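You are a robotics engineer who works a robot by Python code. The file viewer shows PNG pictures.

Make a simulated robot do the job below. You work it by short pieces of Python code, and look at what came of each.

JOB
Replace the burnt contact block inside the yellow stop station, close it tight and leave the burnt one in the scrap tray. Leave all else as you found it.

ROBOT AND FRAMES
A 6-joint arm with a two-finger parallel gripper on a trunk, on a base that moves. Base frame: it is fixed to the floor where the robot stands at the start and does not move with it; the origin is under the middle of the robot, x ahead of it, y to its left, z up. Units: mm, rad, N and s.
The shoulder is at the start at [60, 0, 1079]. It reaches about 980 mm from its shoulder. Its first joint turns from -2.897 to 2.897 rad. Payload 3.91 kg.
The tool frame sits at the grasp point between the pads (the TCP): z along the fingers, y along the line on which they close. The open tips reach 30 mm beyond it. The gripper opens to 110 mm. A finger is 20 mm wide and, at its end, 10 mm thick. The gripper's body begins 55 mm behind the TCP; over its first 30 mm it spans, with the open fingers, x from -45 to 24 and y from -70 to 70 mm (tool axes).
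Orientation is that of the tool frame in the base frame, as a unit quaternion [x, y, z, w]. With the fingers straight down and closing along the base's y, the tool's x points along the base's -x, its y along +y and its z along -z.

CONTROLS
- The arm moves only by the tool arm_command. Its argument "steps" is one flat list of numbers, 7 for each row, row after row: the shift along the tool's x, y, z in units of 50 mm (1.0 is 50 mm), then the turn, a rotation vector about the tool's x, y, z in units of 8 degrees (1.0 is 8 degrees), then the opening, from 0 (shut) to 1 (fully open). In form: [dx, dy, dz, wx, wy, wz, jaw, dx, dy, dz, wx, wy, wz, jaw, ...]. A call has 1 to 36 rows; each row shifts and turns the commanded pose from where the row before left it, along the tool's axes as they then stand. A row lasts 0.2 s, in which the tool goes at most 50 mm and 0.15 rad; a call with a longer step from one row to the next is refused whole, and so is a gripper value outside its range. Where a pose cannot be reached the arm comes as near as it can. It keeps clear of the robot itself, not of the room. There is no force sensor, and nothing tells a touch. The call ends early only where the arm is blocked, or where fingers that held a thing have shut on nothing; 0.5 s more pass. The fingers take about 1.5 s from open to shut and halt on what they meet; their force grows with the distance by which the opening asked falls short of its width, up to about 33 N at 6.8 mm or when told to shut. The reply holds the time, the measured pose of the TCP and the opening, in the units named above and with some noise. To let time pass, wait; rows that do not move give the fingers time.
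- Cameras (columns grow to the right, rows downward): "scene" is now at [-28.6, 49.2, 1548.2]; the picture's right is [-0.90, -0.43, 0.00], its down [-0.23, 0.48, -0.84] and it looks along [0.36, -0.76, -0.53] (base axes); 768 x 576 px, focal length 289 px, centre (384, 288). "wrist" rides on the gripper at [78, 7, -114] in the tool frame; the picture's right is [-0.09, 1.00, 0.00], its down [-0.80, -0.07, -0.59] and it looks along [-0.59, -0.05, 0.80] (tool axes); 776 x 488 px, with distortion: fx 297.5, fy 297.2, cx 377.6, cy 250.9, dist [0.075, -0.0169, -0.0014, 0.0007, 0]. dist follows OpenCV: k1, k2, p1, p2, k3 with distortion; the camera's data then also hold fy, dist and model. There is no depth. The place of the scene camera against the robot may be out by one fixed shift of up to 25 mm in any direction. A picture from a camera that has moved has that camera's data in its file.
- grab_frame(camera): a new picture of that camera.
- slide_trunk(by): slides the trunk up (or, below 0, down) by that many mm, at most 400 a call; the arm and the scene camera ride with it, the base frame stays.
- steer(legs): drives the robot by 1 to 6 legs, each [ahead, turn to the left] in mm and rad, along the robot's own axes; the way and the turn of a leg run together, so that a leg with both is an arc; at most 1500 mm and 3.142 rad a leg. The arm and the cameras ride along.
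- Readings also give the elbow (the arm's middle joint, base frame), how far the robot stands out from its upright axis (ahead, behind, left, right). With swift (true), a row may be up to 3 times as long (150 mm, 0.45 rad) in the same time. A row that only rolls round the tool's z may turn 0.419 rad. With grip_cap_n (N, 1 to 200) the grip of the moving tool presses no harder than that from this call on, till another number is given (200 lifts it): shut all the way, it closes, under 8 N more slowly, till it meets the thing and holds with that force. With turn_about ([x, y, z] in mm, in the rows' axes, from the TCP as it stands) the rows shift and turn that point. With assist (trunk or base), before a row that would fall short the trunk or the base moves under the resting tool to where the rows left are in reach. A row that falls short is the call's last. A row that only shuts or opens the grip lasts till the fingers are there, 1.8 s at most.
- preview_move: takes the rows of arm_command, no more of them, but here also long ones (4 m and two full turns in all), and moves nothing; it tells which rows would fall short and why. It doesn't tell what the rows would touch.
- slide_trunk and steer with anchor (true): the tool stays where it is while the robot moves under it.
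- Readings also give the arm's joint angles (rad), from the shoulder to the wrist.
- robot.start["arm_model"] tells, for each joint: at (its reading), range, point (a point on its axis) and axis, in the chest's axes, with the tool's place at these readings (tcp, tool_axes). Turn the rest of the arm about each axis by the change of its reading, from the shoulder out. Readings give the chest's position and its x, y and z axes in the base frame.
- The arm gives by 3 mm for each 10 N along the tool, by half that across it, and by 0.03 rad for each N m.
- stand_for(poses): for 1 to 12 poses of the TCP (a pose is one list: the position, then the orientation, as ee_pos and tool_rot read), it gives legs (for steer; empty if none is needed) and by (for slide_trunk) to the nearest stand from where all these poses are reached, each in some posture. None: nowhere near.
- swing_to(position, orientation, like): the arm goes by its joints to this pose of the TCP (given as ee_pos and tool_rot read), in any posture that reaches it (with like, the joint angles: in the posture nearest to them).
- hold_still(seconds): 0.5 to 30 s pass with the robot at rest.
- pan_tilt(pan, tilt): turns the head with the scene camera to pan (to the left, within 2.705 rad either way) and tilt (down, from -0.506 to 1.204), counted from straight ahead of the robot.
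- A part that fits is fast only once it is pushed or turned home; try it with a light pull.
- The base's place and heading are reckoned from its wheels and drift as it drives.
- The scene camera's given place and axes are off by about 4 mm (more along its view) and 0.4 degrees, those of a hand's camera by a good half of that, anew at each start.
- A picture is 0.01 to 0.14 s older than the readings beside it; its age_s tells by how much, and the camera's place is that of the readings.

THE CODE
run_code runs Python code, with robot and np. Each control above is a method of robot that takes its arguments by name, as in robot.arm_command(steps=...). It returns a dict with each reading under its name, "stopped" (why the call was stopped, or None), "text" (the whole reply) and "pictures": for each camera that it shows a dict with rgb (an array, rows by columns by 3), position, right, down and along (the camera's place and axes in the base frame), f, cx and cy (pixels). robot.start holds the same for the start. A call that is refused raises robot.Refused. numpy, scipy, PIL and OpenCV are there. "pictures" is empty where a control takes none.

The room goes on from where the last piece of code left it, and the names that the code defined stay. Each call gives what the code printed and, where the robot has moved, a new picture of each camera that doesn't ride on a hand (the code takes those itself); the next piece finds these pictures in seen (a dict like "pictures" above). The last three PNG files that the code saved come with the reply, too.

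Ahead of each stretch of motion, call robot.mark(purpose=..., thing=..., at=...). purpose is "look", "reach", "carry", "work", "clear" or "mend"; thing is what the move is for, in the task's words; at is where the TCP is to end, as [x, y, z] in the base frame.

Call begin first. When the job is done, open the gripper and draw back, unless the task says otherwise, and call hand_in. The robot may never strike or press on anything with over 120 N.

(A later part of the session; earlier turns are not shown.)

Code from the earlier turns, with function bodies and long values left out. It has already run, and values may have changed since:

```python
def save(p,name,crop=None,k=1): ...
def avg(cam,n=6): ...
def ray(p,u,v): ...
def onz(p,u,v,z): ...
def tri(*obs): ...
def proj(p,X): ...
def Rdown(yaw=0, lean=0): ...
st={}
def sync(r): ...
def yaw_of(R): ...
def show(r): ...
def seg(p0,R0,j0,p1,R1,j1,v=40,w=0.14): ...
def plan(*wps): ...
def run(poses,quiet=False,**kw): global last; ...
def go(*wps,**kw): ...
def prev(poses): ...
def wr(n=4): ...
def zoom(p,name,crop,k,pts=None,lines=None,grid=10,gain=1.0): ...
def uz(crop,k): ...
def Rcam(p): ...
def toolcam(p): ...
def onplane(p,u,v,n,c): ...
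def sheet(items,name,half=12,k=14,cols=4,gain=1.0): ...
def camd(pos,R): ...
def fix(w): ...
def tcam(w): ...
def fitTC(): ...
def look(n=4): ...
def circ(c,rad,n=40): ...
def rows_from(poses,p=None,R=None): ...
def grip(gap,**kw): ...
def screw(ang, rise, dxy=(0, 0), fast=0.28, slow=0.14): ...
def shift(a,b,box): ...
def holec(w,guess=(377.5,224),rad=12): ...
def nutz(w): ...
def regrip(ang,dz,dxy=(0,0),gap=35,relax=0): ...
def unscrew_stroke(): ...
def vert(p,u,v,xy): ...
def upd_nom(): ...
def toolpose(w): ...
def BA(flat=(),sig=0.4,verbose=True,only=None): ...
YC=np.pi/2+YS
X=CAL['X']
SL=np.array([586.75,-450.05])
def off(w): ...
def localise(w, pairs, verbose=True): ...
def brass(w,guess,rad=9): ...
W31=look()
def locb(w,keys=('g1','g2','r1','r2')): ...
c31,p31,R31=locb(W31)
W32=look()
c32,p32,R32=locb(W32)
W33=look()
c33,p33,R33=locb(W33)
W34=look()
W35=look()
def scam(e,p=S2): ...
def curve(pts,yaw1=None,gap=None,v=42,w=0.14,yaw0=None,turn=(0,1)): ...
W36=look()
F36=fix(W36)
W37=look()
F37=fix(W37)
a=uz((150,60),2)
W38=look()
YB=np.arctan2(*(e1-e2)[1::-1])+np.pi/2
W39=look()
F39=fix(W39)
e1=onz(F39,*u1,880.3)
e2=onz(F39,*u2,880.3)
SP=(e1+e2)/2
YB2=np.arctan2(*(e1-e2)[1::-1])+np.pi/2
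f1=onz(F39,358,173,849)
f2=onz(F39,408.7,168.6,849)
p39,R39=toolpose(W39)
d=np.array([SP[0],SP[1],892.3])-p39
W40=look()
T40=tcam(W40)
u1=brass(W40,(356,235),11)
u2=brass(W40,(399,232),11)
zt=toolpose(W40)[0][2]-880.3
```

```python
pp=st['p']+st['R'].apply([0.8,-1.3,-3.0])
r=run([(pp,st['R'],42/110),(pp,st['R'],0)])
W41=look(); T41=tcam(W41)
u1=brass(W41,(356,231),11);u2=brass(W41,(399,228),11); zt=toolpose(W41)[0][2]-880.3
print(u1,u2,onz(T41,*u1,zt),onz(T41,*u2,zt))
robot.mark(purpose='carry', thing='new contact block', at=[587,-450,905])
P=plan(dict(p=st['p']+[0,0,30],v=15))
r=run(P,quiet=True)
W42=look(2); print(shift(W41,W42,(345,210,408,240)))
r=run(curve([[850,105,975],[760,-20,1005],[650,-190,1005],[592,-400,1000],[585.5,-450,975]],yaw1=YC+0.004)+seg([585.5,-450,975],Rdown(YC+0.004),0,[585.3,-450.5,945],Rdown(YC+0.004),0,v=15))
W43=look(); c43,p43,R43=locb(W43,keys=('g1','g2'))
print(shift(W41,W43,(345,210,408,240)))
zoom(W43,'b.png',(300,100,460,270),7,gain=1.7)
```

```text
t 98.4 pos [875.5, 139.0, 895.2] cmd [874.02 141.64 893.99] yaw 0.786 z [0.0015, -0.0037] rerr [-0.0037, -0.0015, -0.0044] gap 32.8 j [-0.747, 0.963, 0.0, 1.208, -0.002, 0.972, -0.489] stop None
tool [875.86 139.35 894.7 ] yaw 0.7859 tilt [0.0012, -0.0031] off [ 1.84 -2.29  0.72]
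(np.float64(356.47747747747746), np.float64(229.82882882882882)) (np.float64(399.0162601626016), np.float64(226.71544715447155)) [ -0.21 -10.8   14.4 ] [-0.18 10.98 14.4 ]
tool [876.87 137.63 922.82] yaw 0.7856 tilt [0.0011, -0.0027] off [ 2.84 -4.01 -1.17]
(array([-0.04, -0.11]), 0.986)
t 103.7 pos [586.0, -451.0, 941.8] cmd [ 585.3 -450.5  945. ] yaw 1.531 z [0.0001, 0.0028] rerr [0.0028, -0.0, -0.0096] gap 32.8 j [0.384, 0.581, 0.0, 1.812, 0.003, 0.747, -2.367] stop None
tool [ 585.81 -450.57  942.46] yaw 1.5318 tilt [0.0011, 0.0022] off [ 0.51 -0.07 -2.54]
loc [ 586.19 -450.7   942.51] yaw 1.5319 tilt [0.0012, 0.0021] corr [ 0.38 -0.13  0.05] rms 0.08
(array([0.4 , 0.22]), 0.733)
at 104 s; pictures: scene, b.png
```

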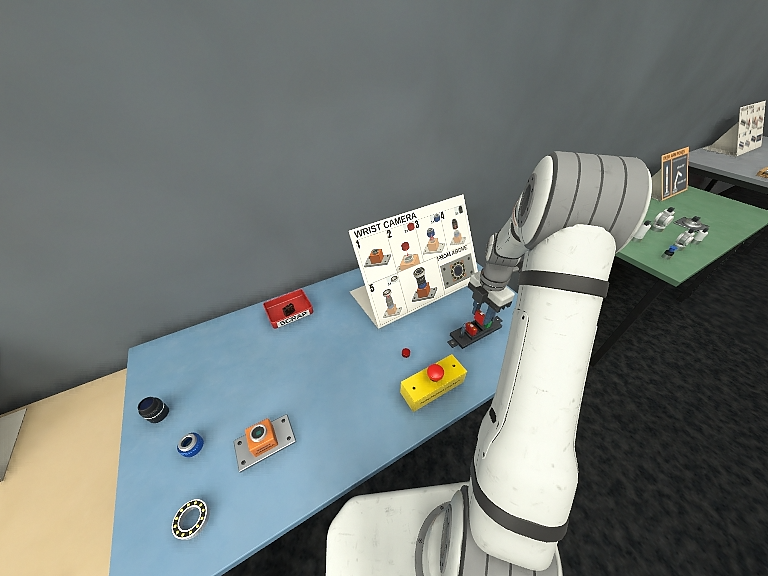

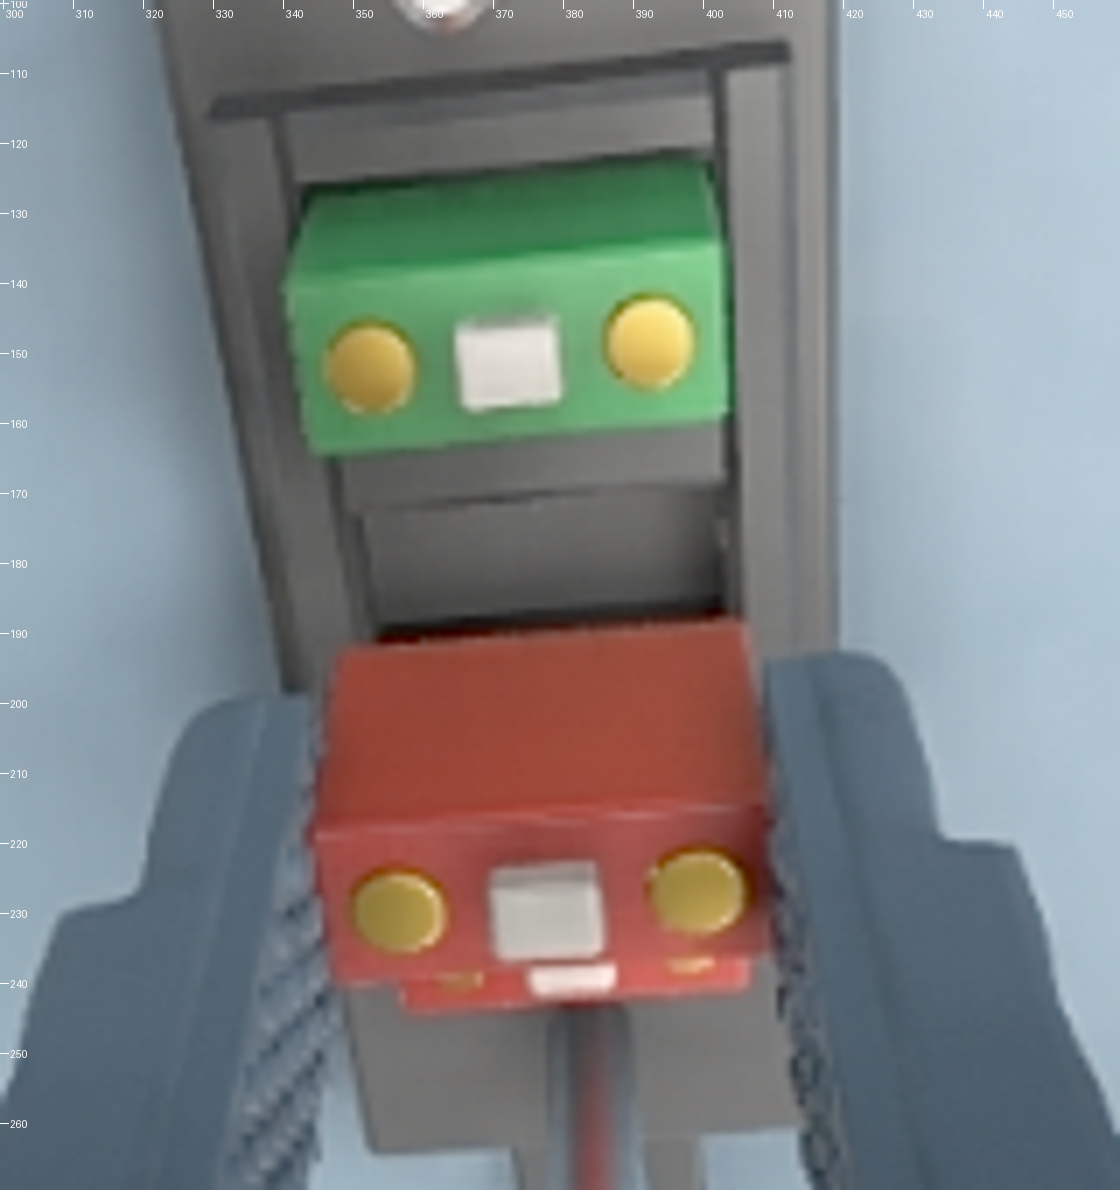

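```python
TG=np.array([586.8,-450.25])
r=go(dict(p=st['p']+np.array([*TG,920])-p43,R=Rdown(YC+0.008),v=7))
W44=look(); c44,p44,R44=locb(W44)
def blk(w,c,p,R):
    T=tcam(w); u1=brass(w,(356.5,230),11);u2=brass(w,(399,227),11); a_,b_=onz(T,*u1,14.4),onz(T,*u2,14.4)
    m=(a_+b_)/2; print('px',np.round(u1,1),np.round(u2,1),'bottom centre',p+R.apply(m+[0,0,31.4]),'want',SL)
blk(W44,c44,p44,R44)
zoom(W44,'b.png',(300,120,460,290),7,gain=1.7)
```

```text
t 105.0 pos [586.7, -450.2, 921.4] cmd [ 585.91 -450.05  922.49] yaw 1.543 z [0.0014, 0.0014] rerr [0.0014, -0.0014, -0.0023] gap 32.8 j [0.382, 0.616, 0.0, 1.822, 0.003, 0.702, -2.374] stop None
tool [ 586.83 -450.17  921.28] yaw 1.5413 tilt [0.0024, 0.0016] off [ 0.92 -0.11 -1.21]
loc [ 586.26 -449.95  921.18] yaw 1.5411 tilt [0.0023, 0.0016] corr [-0.57  0.22 -0.1 ] rms 0.09
px [356.6 229.9] [399.3 227. ] bottom centre [ 586.2  -449.55  875.38] want [ 586.75 -450.05]
at 105 s; pictures: scene, b.png
```

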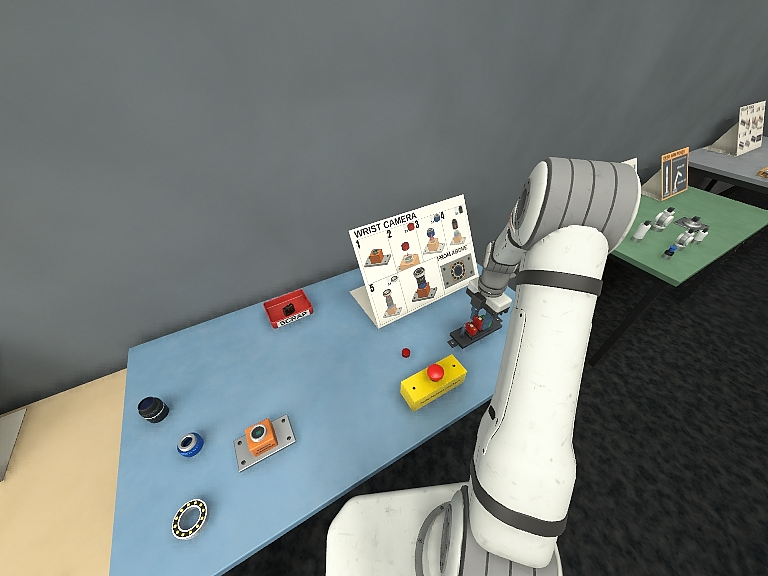

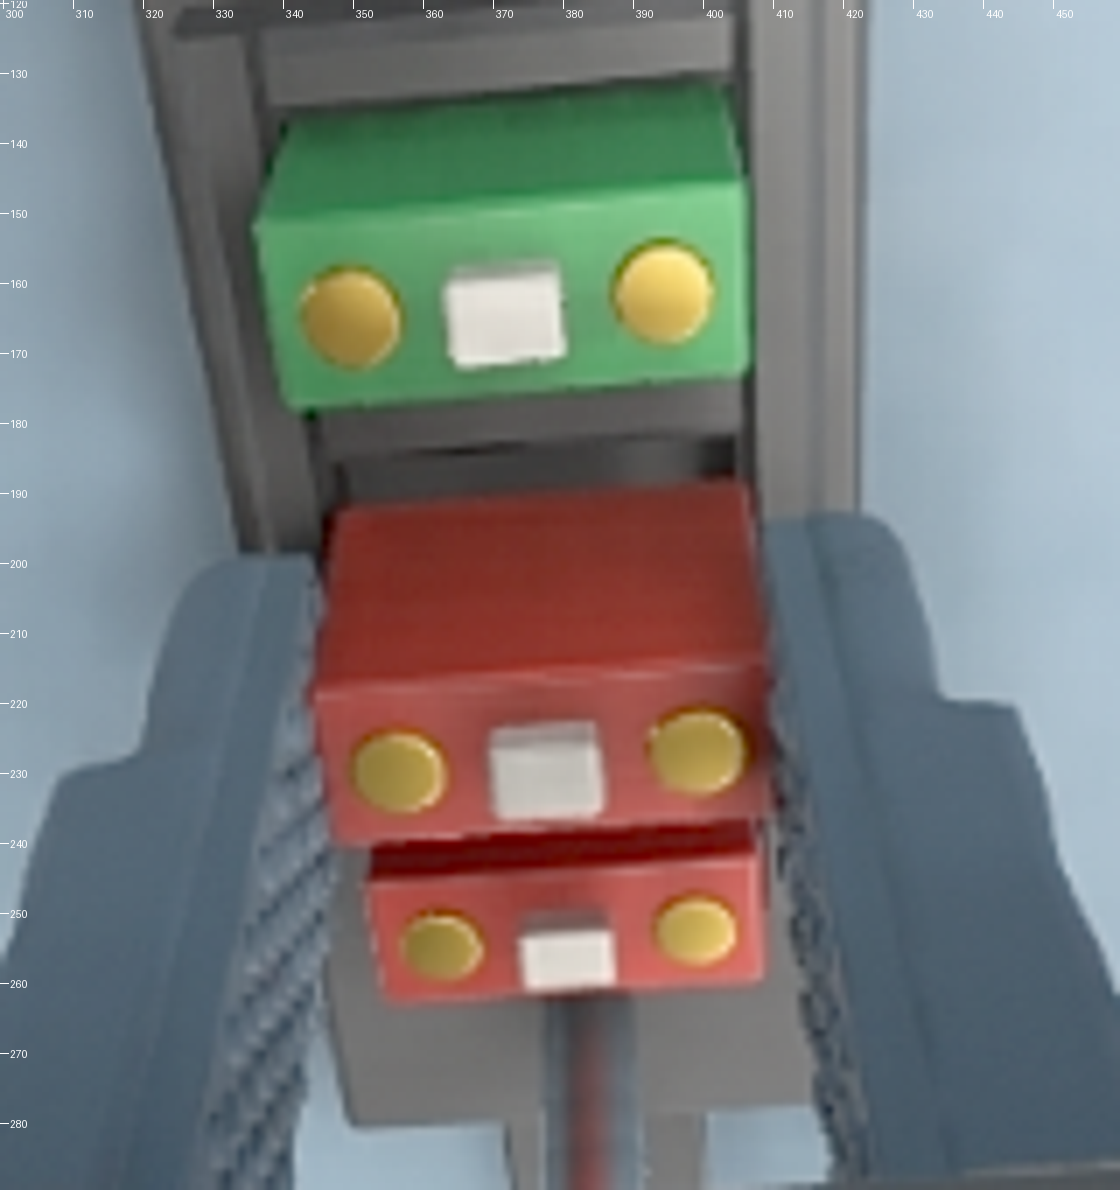

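```python
robot.mark(purpose='work', thing='new contact block', at=[587,-450,906])
r=go(dict(p=st['p']+[0.5,-0.4,-4],R=Rdown(YC+0.005),v=4),dict(p=st['p']+[0.5,-0.4,-15],v=3))
W45=look(); c45,p45,R45=locb(W45); blk(W45,c45,p45,R45)
zoom(W45,'b.png',(300,120,460,290),7,gain=1.7)
```

```text
t 106.4 pos [587.3, -451.6, 906.6] cmd [ 586.41 -450.45  907.49] yaw 1.543 z [0.0015, 0.0042] rerr [0.0042, -0.0015, 0.0007] gap 32.8 j [0.384, 0.646, 0.0, 1.817, 0.009, 0.681, -2.381] stop None
tool [ 587.5  -451.11  906.13] yaw 1.5410 tilt [0.0019, 0.0058] off [ 1.09 -0.66 -1.35]
loc [ 587.03 -450.98  906.36] yaw 1.5408 tilt [0.0019, 0.0059] corr [-0.47  0.13  0.22] rms 0.12
px [356.5 229.9] [399.2 227. ] bottom centre [ 586.99 -450.41  860.56] want [ 586.75 -450.05]
at 106 s; pictures: scene, b.png
```

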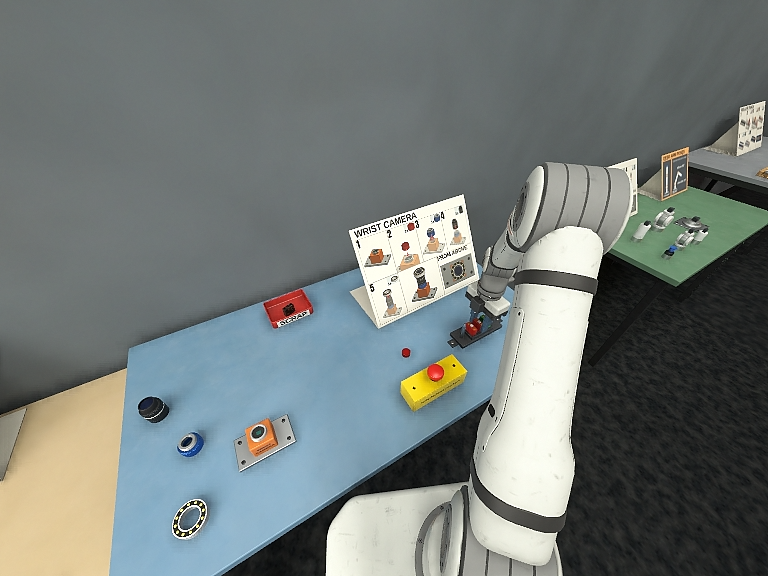

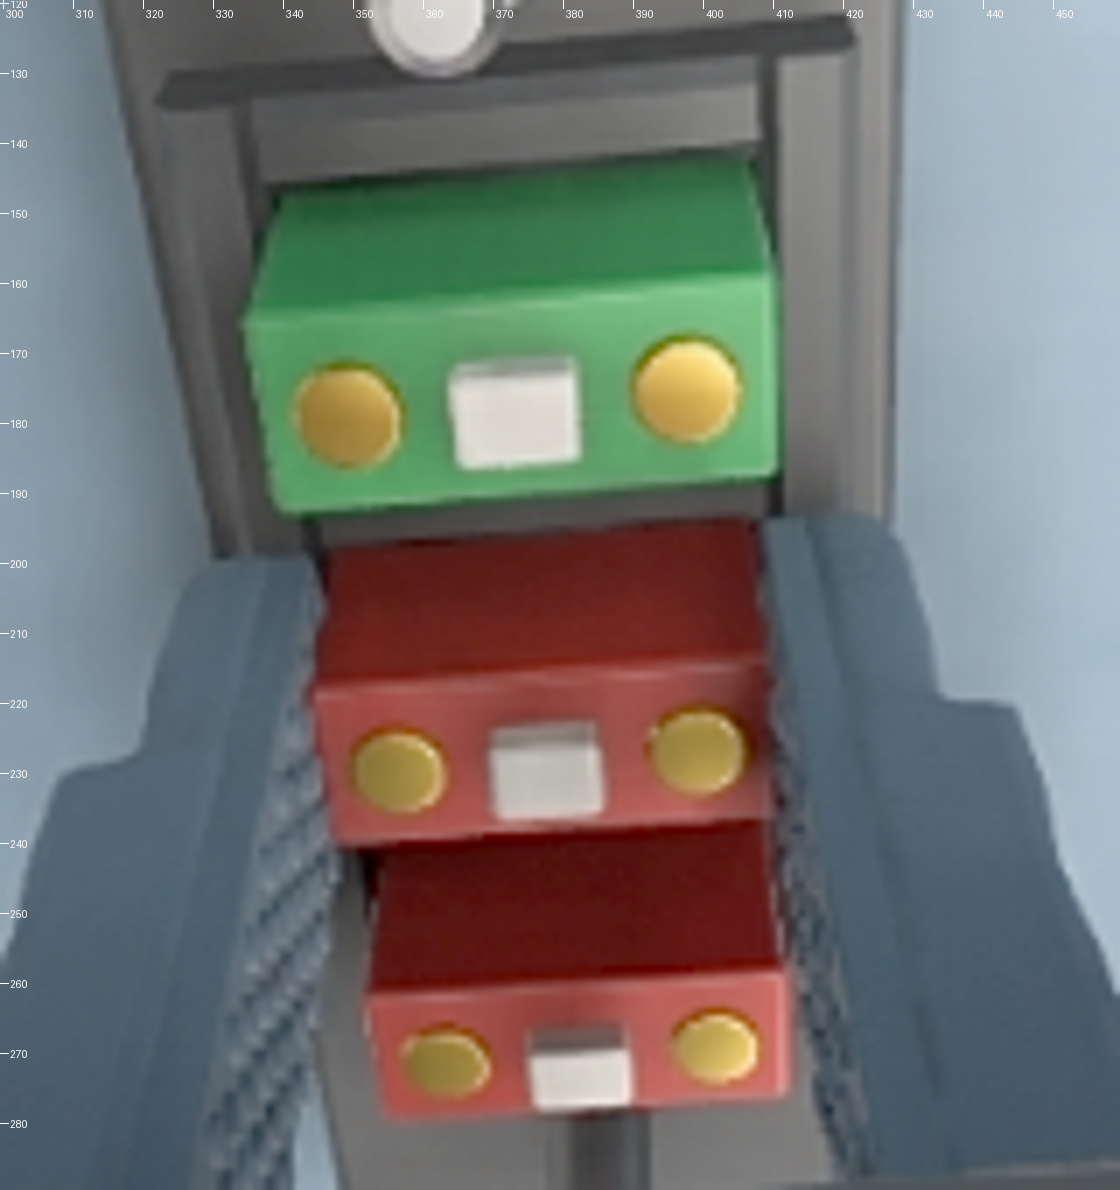

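```python
NEUT=st['p'].copy()
r=go(dict(p=NEUT+[0,0,-7],v=2))
W46=look(); c46,p46,R46=locb(W46); blk(W46,c46,p46,R46)
print('green',shift(W45,W46,(340,155,408,190)),'held',shift(W45,W46,(348,212,406,238)))
```

```text
t 107.3 pos [587.1, -451.6, 906.4] cmd [ 586.41 -450.45  900.49] yaw 1.543 z [0.0071, 0.0041] rerr [0.0041, -0.0071, 0.0007] gap 32.8 j [0.386, 0.649, 0.0, 1.817, 0.01, 0.675, -2.382] stop None
tool [ 587.26 -451.06  905.92] yaw 1.5411 tilt [0.0058, 0.0048] off [ 0.85 -0.61  5.44]
loc [ 586.76 -450.92  906.06] yaw 1.5409 tilt [0.0058, 0.0048] corr [-0.5   0.14  0.13] rms 0.13
px [356.5 229.9] [399.2 227. ] bottom centre [ 586.88 -450.38  860.26] want [ 586.75 -450.05]
green (array([-0.48,  0.14]), 0.993) held (array([-0.01,  0.01]), 0.999)
at 107 s; pictures: scene
```

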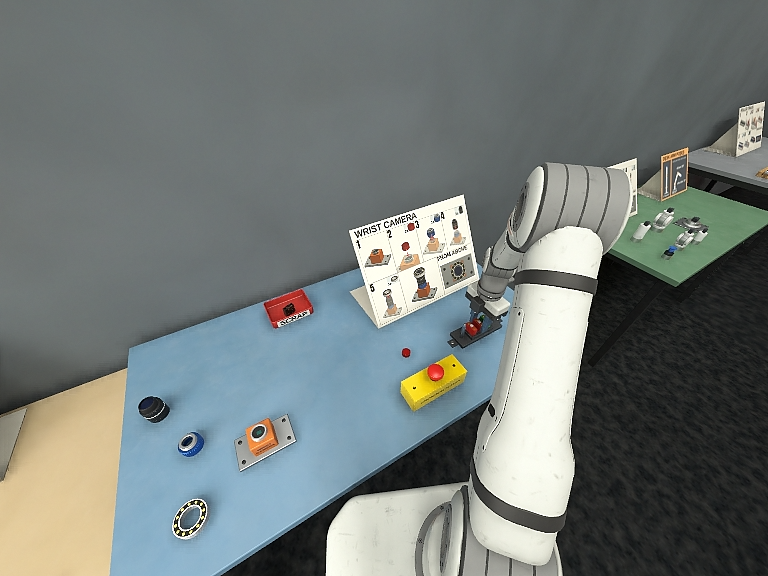

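```python
r=go(dict(p=NEUT+[0,0,-1],v=3),dict(p=NEUT+[0,0,1.6],v=1.3))
W47=look(); c47,p47,R47=locb(W47); blk(W47,c47,p47,R47)
print('green',shift(W45,W47,(340,155,408,190)),'red',shift(W45,W47,(352,250,410,280)),'held',shift(W45,W47,(348,212,406,238)))
```

```text
t 108.4 pos [587.5, -450.7, 907.0] cmd [ 586.41 -450.45  909.09] yaw 1.537 z [0.0001, 0.0085] rerr [0.0085, -0.0001, -0.0049] gap 32.8 j [0.386, 0.644, 0.0, 1.819, 0.012, 0.684, -2.384] stop None
tool [ 586.52 -450.8   906.61] yaw 1.5381 tilt [0.001, 0.0089] off [ 0.11 -0.35 -2.48]
loc [ 586.33 -450.9   906.84] yaw 1.5388 tilt [0.0011, 0.0089] corr [-0.19 -0.1   0.23] rms 0.20
px [356.5 229.9] [399.2 227. ] bottom centre [ 586.24 -450.18  861.05] want [ 586.75 -450.05]
green (array([-1.59, -0.34]), 0.989) red (array([-1.48, -0.72]), 0.988) held (array([-0.  ,  0.05]), 0.999)
at 108 s; pictures: scene
```

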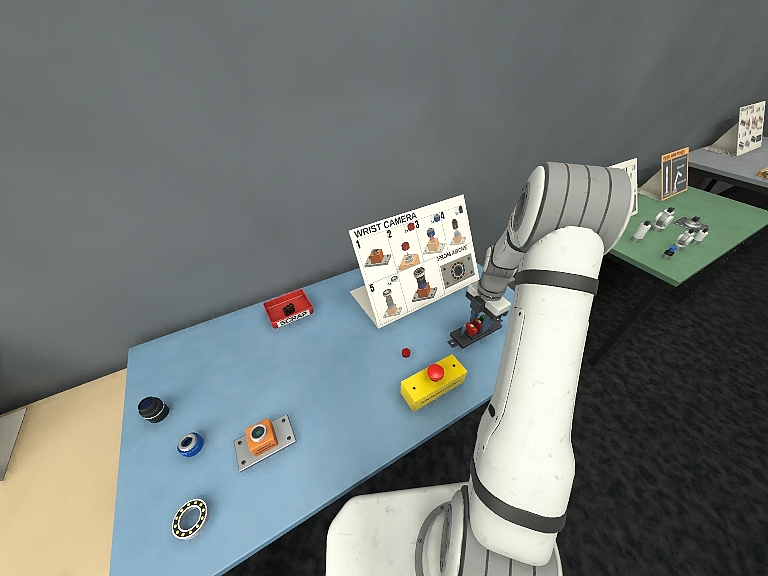

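```python
r=go(dict(p=NEUT+[0,0,2.8],v=1.3))
W48=look(); c48,p48,R48=locb(W48); blk(W48,c48,p48,R48)
print('green',shift(W47,W48,(340,155,408,190)),'red',shift(W47,W48,(352,250,410,280)),'held',shift(W45,W48,(348,212,406,238)))
```

```text
t 108.9 pos [585.8, -451.0, 907.8] cmd [ 586.41 -450.45  910.29] yaw 1.537 z [0.0001, 0.0085] rerr [0.0085, -0.0001, -0.0049] gap 32.8 j [0.386, 0.644, 0.0, 1.817, 0.012, 0.686, -2.384] stop None
tool [ 586.5  -450.78  907.59] yaw 1.5389 tilt [0.0013, 0.0086] off [ 0.09 -0.32 -2.7 ]
loc [ 586.35 -451.03  907.81] yaw 1.5391 tilt [0.0014, 0.0086] corr [-0.15 -0.25  0.23] rms 0.18
px [356.7 229.9] [399.2 227.1] bottom centre [ 586.24 -450.28  862.02] want [ 586.75 -450.05]
green (array([ 0.06, -0.63]), 0.993) red (array([-0.03, -0.88]), 0.993) held (array([0.02, 0.02]), 0.999)
at 109 s; pictures: scene
```

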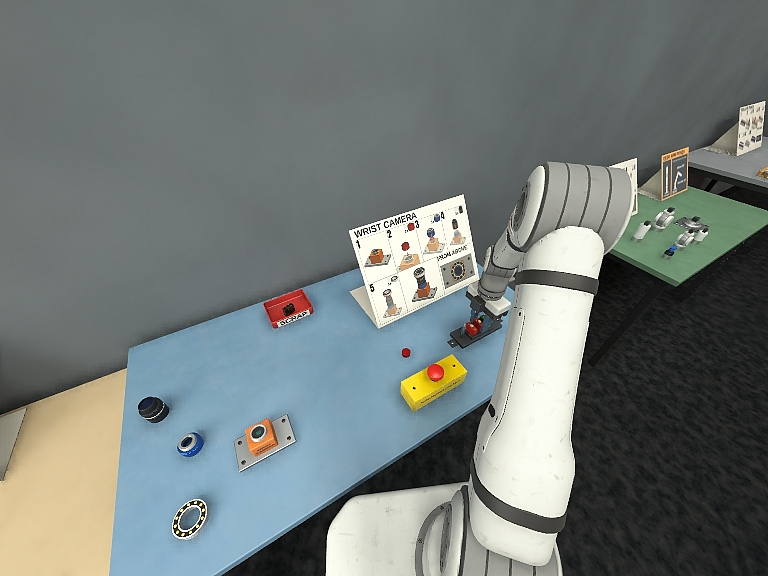

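```python
print('grip old: green',shift(W32,W33,(338,160,406,192)),'red',shift(W32,W33,(355,255,408,283)),'burnt',shift(W32,W33,(350,205,404,240)))
print('pull old: green',shift(W33,W34,(338,160,406,192)),'burnt',shift(W33,W34,(350,205,404,240)))
def stretch(p,crop,k,name,lo=0,hi=90):
    q=dict(p); q['rgb']=np.clip((p['rgb'].astype(float)-lo)/(hi-lo)*255,0,255).astype(np.uint8); zoom(q,name,crop,k,grid=5)
stretch(W43,(335,155,420,200),14,'a.png'); stretch(W35,(338,130,412,185),16,'b.png',hi=110)
```

```text
grip old: green (array([-0.81, -0.42]), 0.988) red (array([-0.77, -0.41]), 0.991) burnt (array([-0.41,  0.15]), 0.97)
pull old: green (array([-0.43, -9.07]), 0.936) burnt (array([0.01, 0.02]), 0.975)
at 109 s; pictures: a.png, b.png
```

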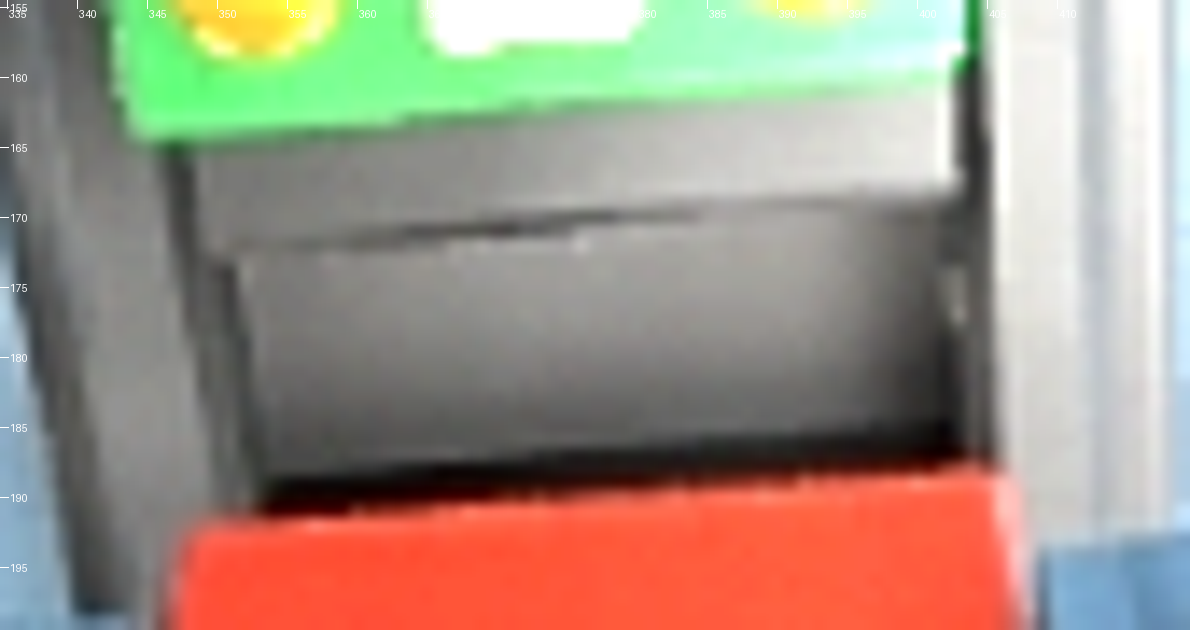

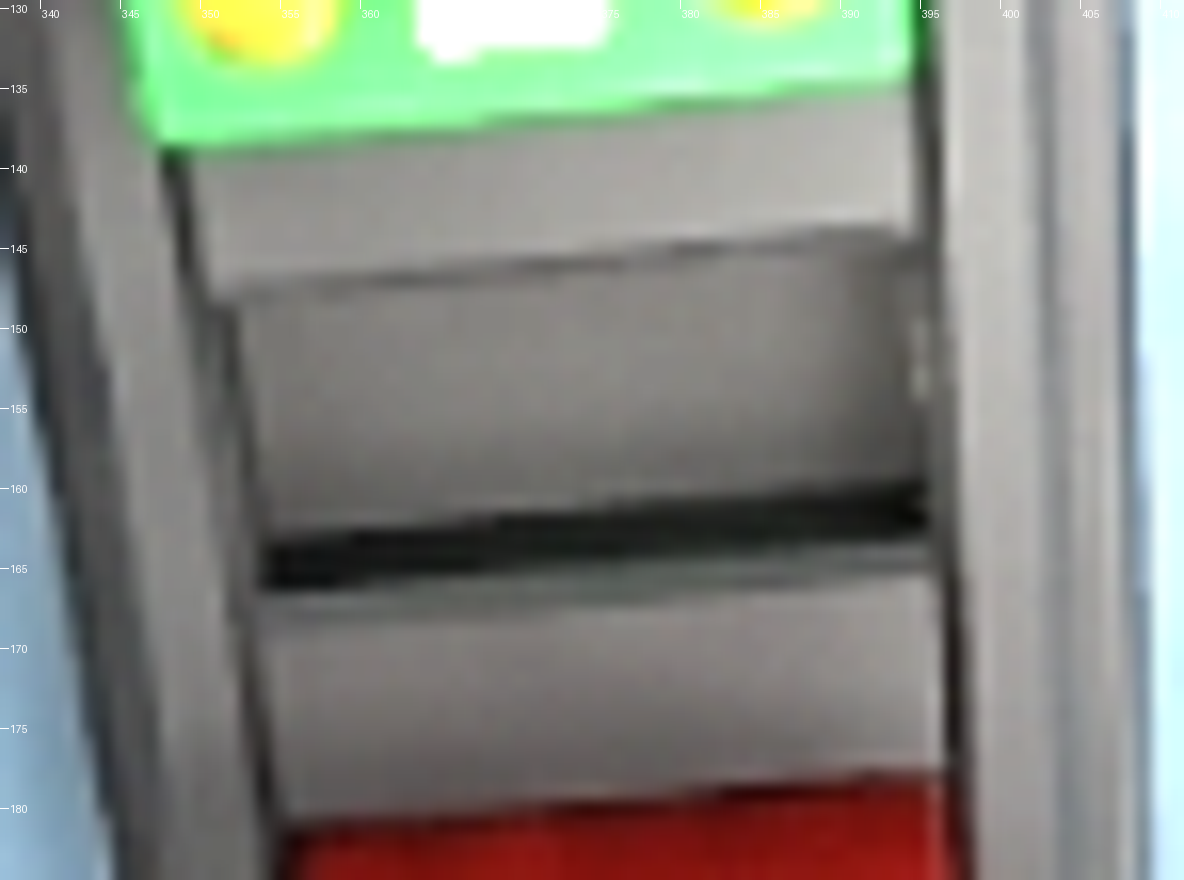

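```python
def speck(w,u,v,rad=3):
    g=w['rgb'].astype(float).mean(2); u0,v0=int(round(u)),int(round(v))
    sub=g[v0-rad:v0+rad+1,u0-rad:u0+rad+1]; t=np.clip(sub-(np.median(sub)+0.3*(sub.max()-np.median(sub))),0,None)
    vv,uu=np.mgrid[v0-rad:v0+rad+1,u0-rad:u0+rad+1]; return np.array([(t*uu).sum(),(t*vv).sum()])/t.sum()
for uv in [(365,240),(357,228),(380,224),(393.5,227),(367,211),(398,208.5),(361.5,215)]:
    print(uv,speck(W33,*uv)-speck(W32,*uv))
for k in ('g1','g2','r1','r2'):
    g=proj(c32,X[k])[0]; print(k,np.array(brass(W33,g,11))-np.array(brass(W32,g,11)))
for w,c in ((W31,c31),(W32,c32),(W33,c33)):
    print([ (speck(w,*proj(c,X[k])[0])-proj(c,X[k])[0]).round(2).tolist() for k in ('s1','s2')])
```

```text
(365, 240) [-0.66 -0.01]
(357, 228) [-0.24  0.01]
(380, 224) [-0.25  0.12]
(393.5, 227) [-0.59  0.27]
(367, 211) [-0.35  0.16]
(398, 208.5) [-0.32  0.34]
(361.5, 215) [-0.39  0.16]
g1 [-0.51 -0.27]
g2 [-0.98 -0.32]
r1 [-0.76 -0.25]
r2 [-0.7  -0.37]
[[-0.15, -0.0], [-0.12, 0.19]]
[[0.11, -0.0], [-0.15, 0.25]]
[[0.13, 0.31], [0.33, 0.69]]
at 109 s; pictures: none, as the robot has not moved
```

```python
robot.mark(purpose='work', thing='new contact block', at=[587,-450,906])
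r=go(dict(p=NEUT+[0,0,14],v=4))
W49=look(); c49,p49,R49=locb(W49); blk(W49,c49,p49,R49)
```

```text
t 109.9 pos [587.4, -452.8, 921.9] cmd [ 586.41 -450.45  921.49] yaw 1.543 z [0.0028, -0.0] rerr [-0.0, -0.0028, 0.0007] gap 32.8 j [0.386, 0.62, 0.0, 1.813, 0.003, 0.705, -2.377] stop None
tool [ 586.61 -452.65  921.29] yaw 1.5418 tilt [0.0019, 0.0006] off [ 0.2 -2.2 -0.2]
loc [ 586.47 -452.93  921.15] yaw 1.5413 tilt [0.0019, 0.0005] corr [-0.14 -0.28 -0.14] rms 0.16
px [356.6 229.9] [399.2 227. ] bottom centre [ 586.41 -452.59  875.35] want [ 586.75 -450.05]
at 110 s; pictures: scene
```

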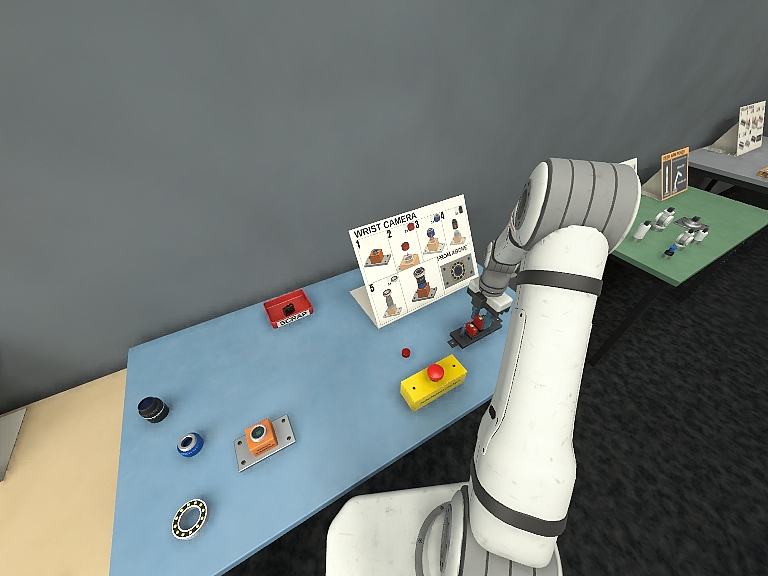

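```python
r=go(dict(p=st['p']+[0.2,2.7,-3.0],R=Rdown(YC+0.002),v=2.2))
W50=look(); c50,p50,R50=locb(W50); blk(W50,c50,p50,R50)
```

```text
t 110.6 pos [586.1, -448.4, 918.0] cmd [ 586.61 -447.75  918.49] yaw 1.534 z [0.0014, -0.0014] rerr [-0.0014, -0.0014, -0.0048] gap 32.8 j [0.38, 0.623, 0.0, 1.824, 0.003, 0.695, -2.363] stop None
tool [ 587.07 -448.56  917.69] yaw 1.5324 tilt [0.0018, -0.0003] off [ 0.46 -0.81 -0.8 ]
loc [ 586.83 -449.22  917.41] yaw 1.5324 tilt [0.0018, -0.0003] corr [-0.24 -0.66 -0.27] rms 0.16
px [356.6 229.9] [399.2 227. ] bottom centre [ 586.75 -448.91  871.61] want [ 586.75 -450.05]
at 111 s; pictures: scene
```

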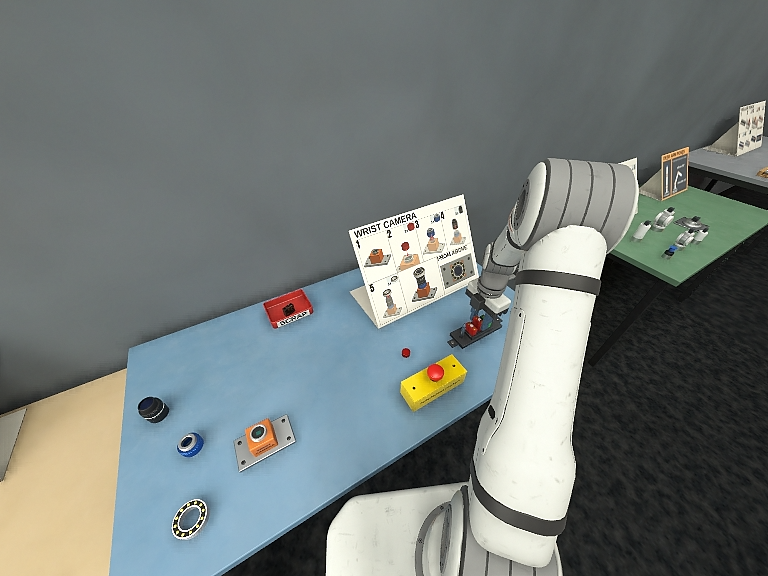

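```python
r=go(dict(p=st['p']+[0,-0.5,-3],R=Rdown(YC+0.004),v=3.1),dict(p=st['p']+[0,-0.5,-11.3],v=3))
W51=look(); c51,p51,R51=locb(W51); blk(W51,c51,p51,R51)
NEUT=st['p'].copy()
if p51[2]<908:
    r=go(dict(p=NEUT+[0,0,-12.5],v=2.5))
    W52=look(); c52,p52,R52=locb(W52); blk(W52,c52,p52,R52)
    print('green',shift(W51,W52,(340,155,408,190)),'held',shift(W51,W52,(348,212,406,238)))
    zoom(W52,'b.png',(300,120,460,290),7,gain=1.7)
```

```text
t 111.8 pos [586.8, -450.4, 906.5] cmd [ 586.61 -448.25  907.19] yaw 1.534 z [0.0014, -0.0014] rerr [-0.0014, -0.0014, -0.0068] gap 32.8 j [0.382, 0.644, 0.0, 1.824, 0.002, 0.672, -2.365] stop None
tool [ 586.79 -450.68  906.32] yaw 1.5325 tilt [0.0016, -0.0004] off [ 0.18 -2.43 -0.87]
loc [ 586.7  -450.28  906.27] yaw 1.5325 tilt [0.0017, -0.0006] corr [-0.09  0.4  -0.05] rms 0.18
px [356.6 229.9] [399.2 227. ] bottom centre [ 586.62 -449.98  860.47] want [ 586.75 -450.05]
t 113.0 pos [586.8, -450.1, 906.3] cmd [ 586.61 -448.25  894.69] yaw 1.531 z [0.0042, -0.0043] rerr [-0.0043, -0.0042, -0.0096] gap 32.8 j [0.379, 0.648, 0.0, 1.82, -0.002, 0.668, -2.358] stop None
tool [ 586.76 -450.15  905.85] yaw 1.5310 tilt [0.0039, -0.0042] off [ 0.14 -1.89 11.16]
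loc [ 586.76 -449.92  905.98] yaw 1.5311 tilt [0.0039, -0.0043] corr [0.   0.23 0.13] rms 0.13
px [356.7 229.9] [399.3 227. ] bottom centre [ 586.75 -449.8   860.18] want [ 586.75 -450.05]
green (array([-0.05, -0.5 ]), 0.991) held (array([-0.  , -0.03]), 0.999)
at 113 s; pictures: scene, b.png
```

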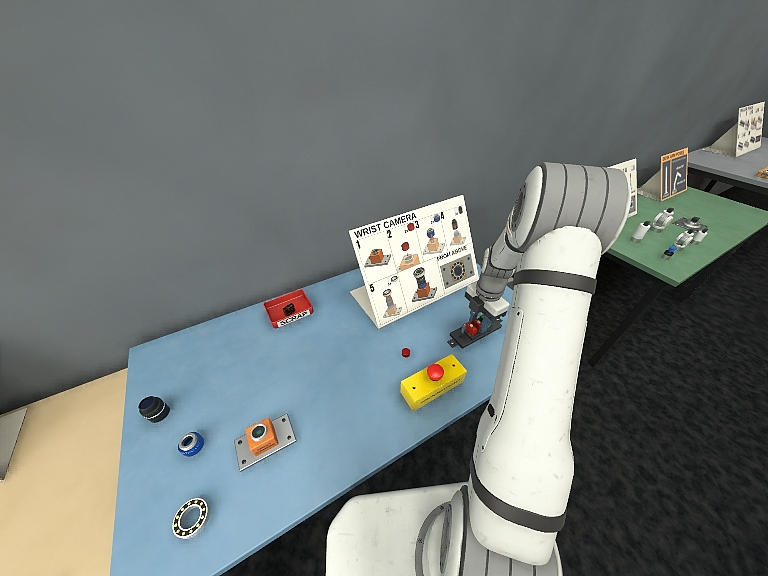

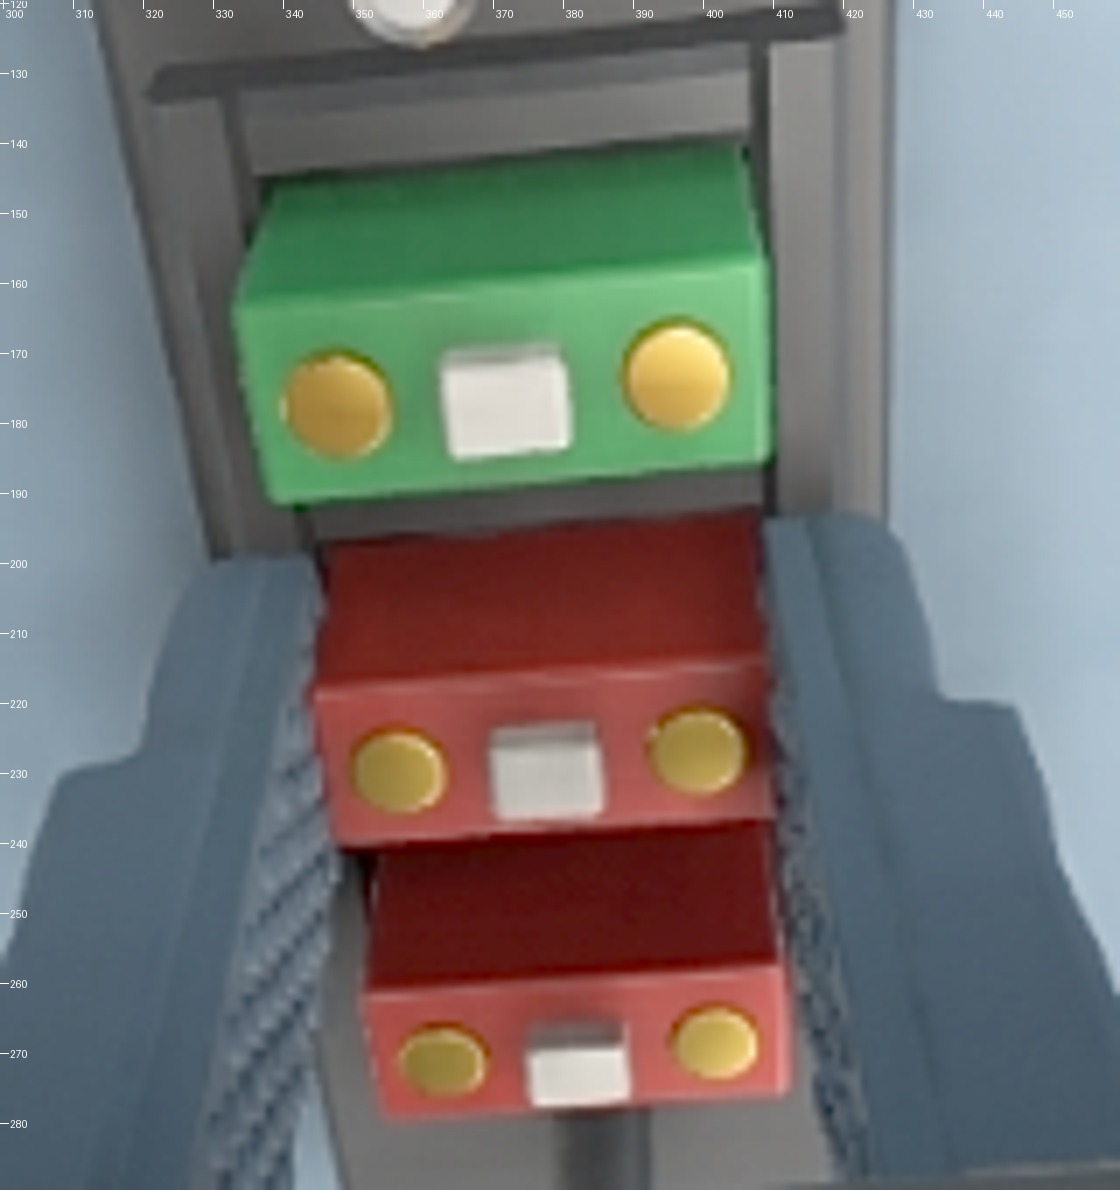

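```python
r=go(dict(p=NEUT+[0,0,-3],v=3.2),dict(p=NEUT+[0,0,-0.5],v=1.3))
W53=look(); c53,p53,R53=locb(W53); blk(W53,c53,p53,R53)
print('green',shift(W51,W53,(340,155,408,190)),'red',shift(W51,W53,(352,250,410,280)))
r=go(dict(p=NEUT+[0,0,1.0],v=1.5))
W54=look(); c54,p54,R54=locb(W54); blk(W54,c54,p54,R54)
print('green',shift(W53,W54,(340,155,408,190)),'red',shift(W53,W54,(352,250,410,280)))
```

```text
t 114.2 pos [586.7, -450.2, 906.5] cmd [ 586.61 -448.25  906.69] yaw 1.531 z [0.0028, -0.0029] rerr [-0.0029, -0.0028, -0.0096] gap 32.8 j [0.382, 0.642, 0.0, 1.826, 0.002, 0.67, -2.365] stop None
tool [ 586.23 -449.88  906.34] yaw 1.5314 tilt [0.0028, -0.0016] off [-0.38 -1.62 -0.35]
loc [ 586.59 -450.02  906.24] yaw 1.5314 tilt [0.0029, -0.0017] corr [ 0.37 -0.14 -0.1 ] rms 0.09
px [356.6 229.9] [399.2 227.1] bottom centre [ 586.58 -449.76  860.44] want [ 586.75 -450.05]
green (array([-0.3 , -0.49]), 0.991) red (array([-0.32, -0.26]), 0.991)
t 114.6 pos [586.3, -450.2, 906.6] cmd [ 586.61 -448.25  908.19] yaw 1.531 z [0.0028, -0.0001] rerr [-0.0, -0.0028, -0.0096] gap 32.8 j [0.382, 0.641, 0.0, 1.829, 0.003, 0.668, -2.367] stop None
tool [ 585.85 -449.88  906.42] yaw 1.5317 tilt [0.0032, 0.0002] off [-0.76 -1.63 -1.76]
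loc [ 586.28 -450.02  906.29] yaw 1.5316 tilt [0.0033, 0.0001] corr [ 0.44 -0.14 -0.14] rms 0.10
px [356.5 229.9] [399.2 227. ] bottom centre [ 586.3  -449.7   860.49] want [ 586.75 -450.05]
green (array([-0.73,  0.02]), 0.994) red (array([-0.58, -0.04]), 0.996)
at 115 s; pictures: scene
```

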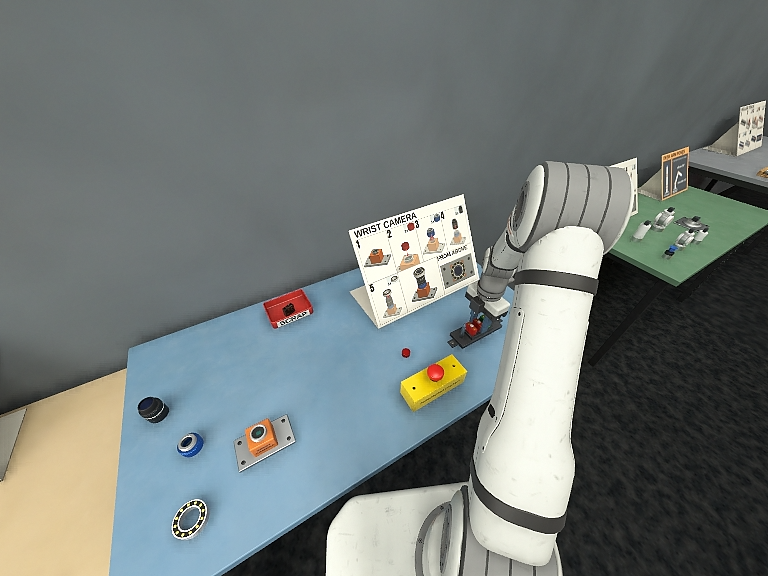

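```python
r=go(dict(p=NEUT+[0,0,-2],v=3),quiet=True)
robot.mark(purpose='clear', thing='new contact block', at=[587,-450,975])
r=grip(46)
W55=look(); c55,p55,R55=locb(W55)
r=go(dict(p=NEUT+[0,0,25],v=14),dict(p=NEUT+[0,0,65],gap=56,v=22),quiet=True)
robot.mark(purpose='reach', thing='cover of the yellow stop station', at=[515,-226,900])
r=go(dict(p=[568,-400,985],gap=66,v=30))
W56=look(); c56,p56,R56=locb(W56)
for nm,k in (('g1',X['g1']),('g2',X['g2']),('n1',(X['g1']+X['r1'])/2),('n2',(X['g2']+X['r2'])/2),('r1',X['r1']),('r2',X['r2'])):
    print(nm,k,tri((c55,*brass(W55,proj(c55,k)[0],11)),(c56,*brass(W56,proj(c56,k)[0],11))))
zoom(W55,'a.png',(300,120,460,290),6,gain=1.7)
save(W56,'b.png',k=2)
```

```text
t 115.8 pos [585.3, -447.4, 903.7] cmd [ 586.61 -448.25  905.19] yaw 1.531 z [-0.0057, 0.0001] rerr [0.0001, 0.0057, -0.0096] gap 45.7 j [0.379, 0.646, 0.0, 1.826, -0.005, 0.672, -2.356] stop None
tool [ 586.4  -447.59  903.66] yaw 1.5320 tilt [-0.0053, 0.0006] off [-0.21  0.67 -1.53]
loc [ 586.31 -448.39  903.7 ] yaw 1.5319 tilt [-0.0052, 0.0006] corr [-0.09 -0.81  0.04] rms 0.18
t 117.9 pos [570.8, -399.9, 983.4] cmd [ 568. -400.  985.] yaw 1.534 z [-0.0029, -0.0056] rerr [-0.0056, 0.0029, -0.0068] gap 65.7 j [0.335, 0.421, 0.0, 1.95, -0.005, 0.77, -2.313] stop None
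tool [ 570.82 -399.74  984.02] yaw 1.5334 tilt [-0.0033, -0.0048] off [ 2.82  0.26 -0.98]
loc [ 570.07 -399.6   984.7 ] yaw 1.5323 tilt [-0.0036, -0.0049] corr [-0.75  0.13  0.69] rms 0.48
g1 [ 596.75 -478.39  891.87] (array([ 596.52, -478.42,  891.94]), [0.08, 0.08])
g2 [ 574.76 -477.67  891.87] (array([ 575.15, -477.65,  892.05]), [0.23, 0.23])
n1 [ 597.64 -450.49  891.87] (array([ 597.19, -450.28,  891.9 ]), [0.12, 0.12])
n2 [ 575.7  -449.73  891.86] (array([ 575.35, -449.17,  891.71]), [0.14, 0.14])
r1 [ 598.53 -422.58  891.87] (array([ 598.38, -422.78,  892.08]), [0.12, 0.12])
r2 [ 576.64 -421.78  891.86] (array([ 576.52, -421.79,  891.84]), [0.07, 0.07])
at 118 s; pictures: scene, a.png, b.png
```

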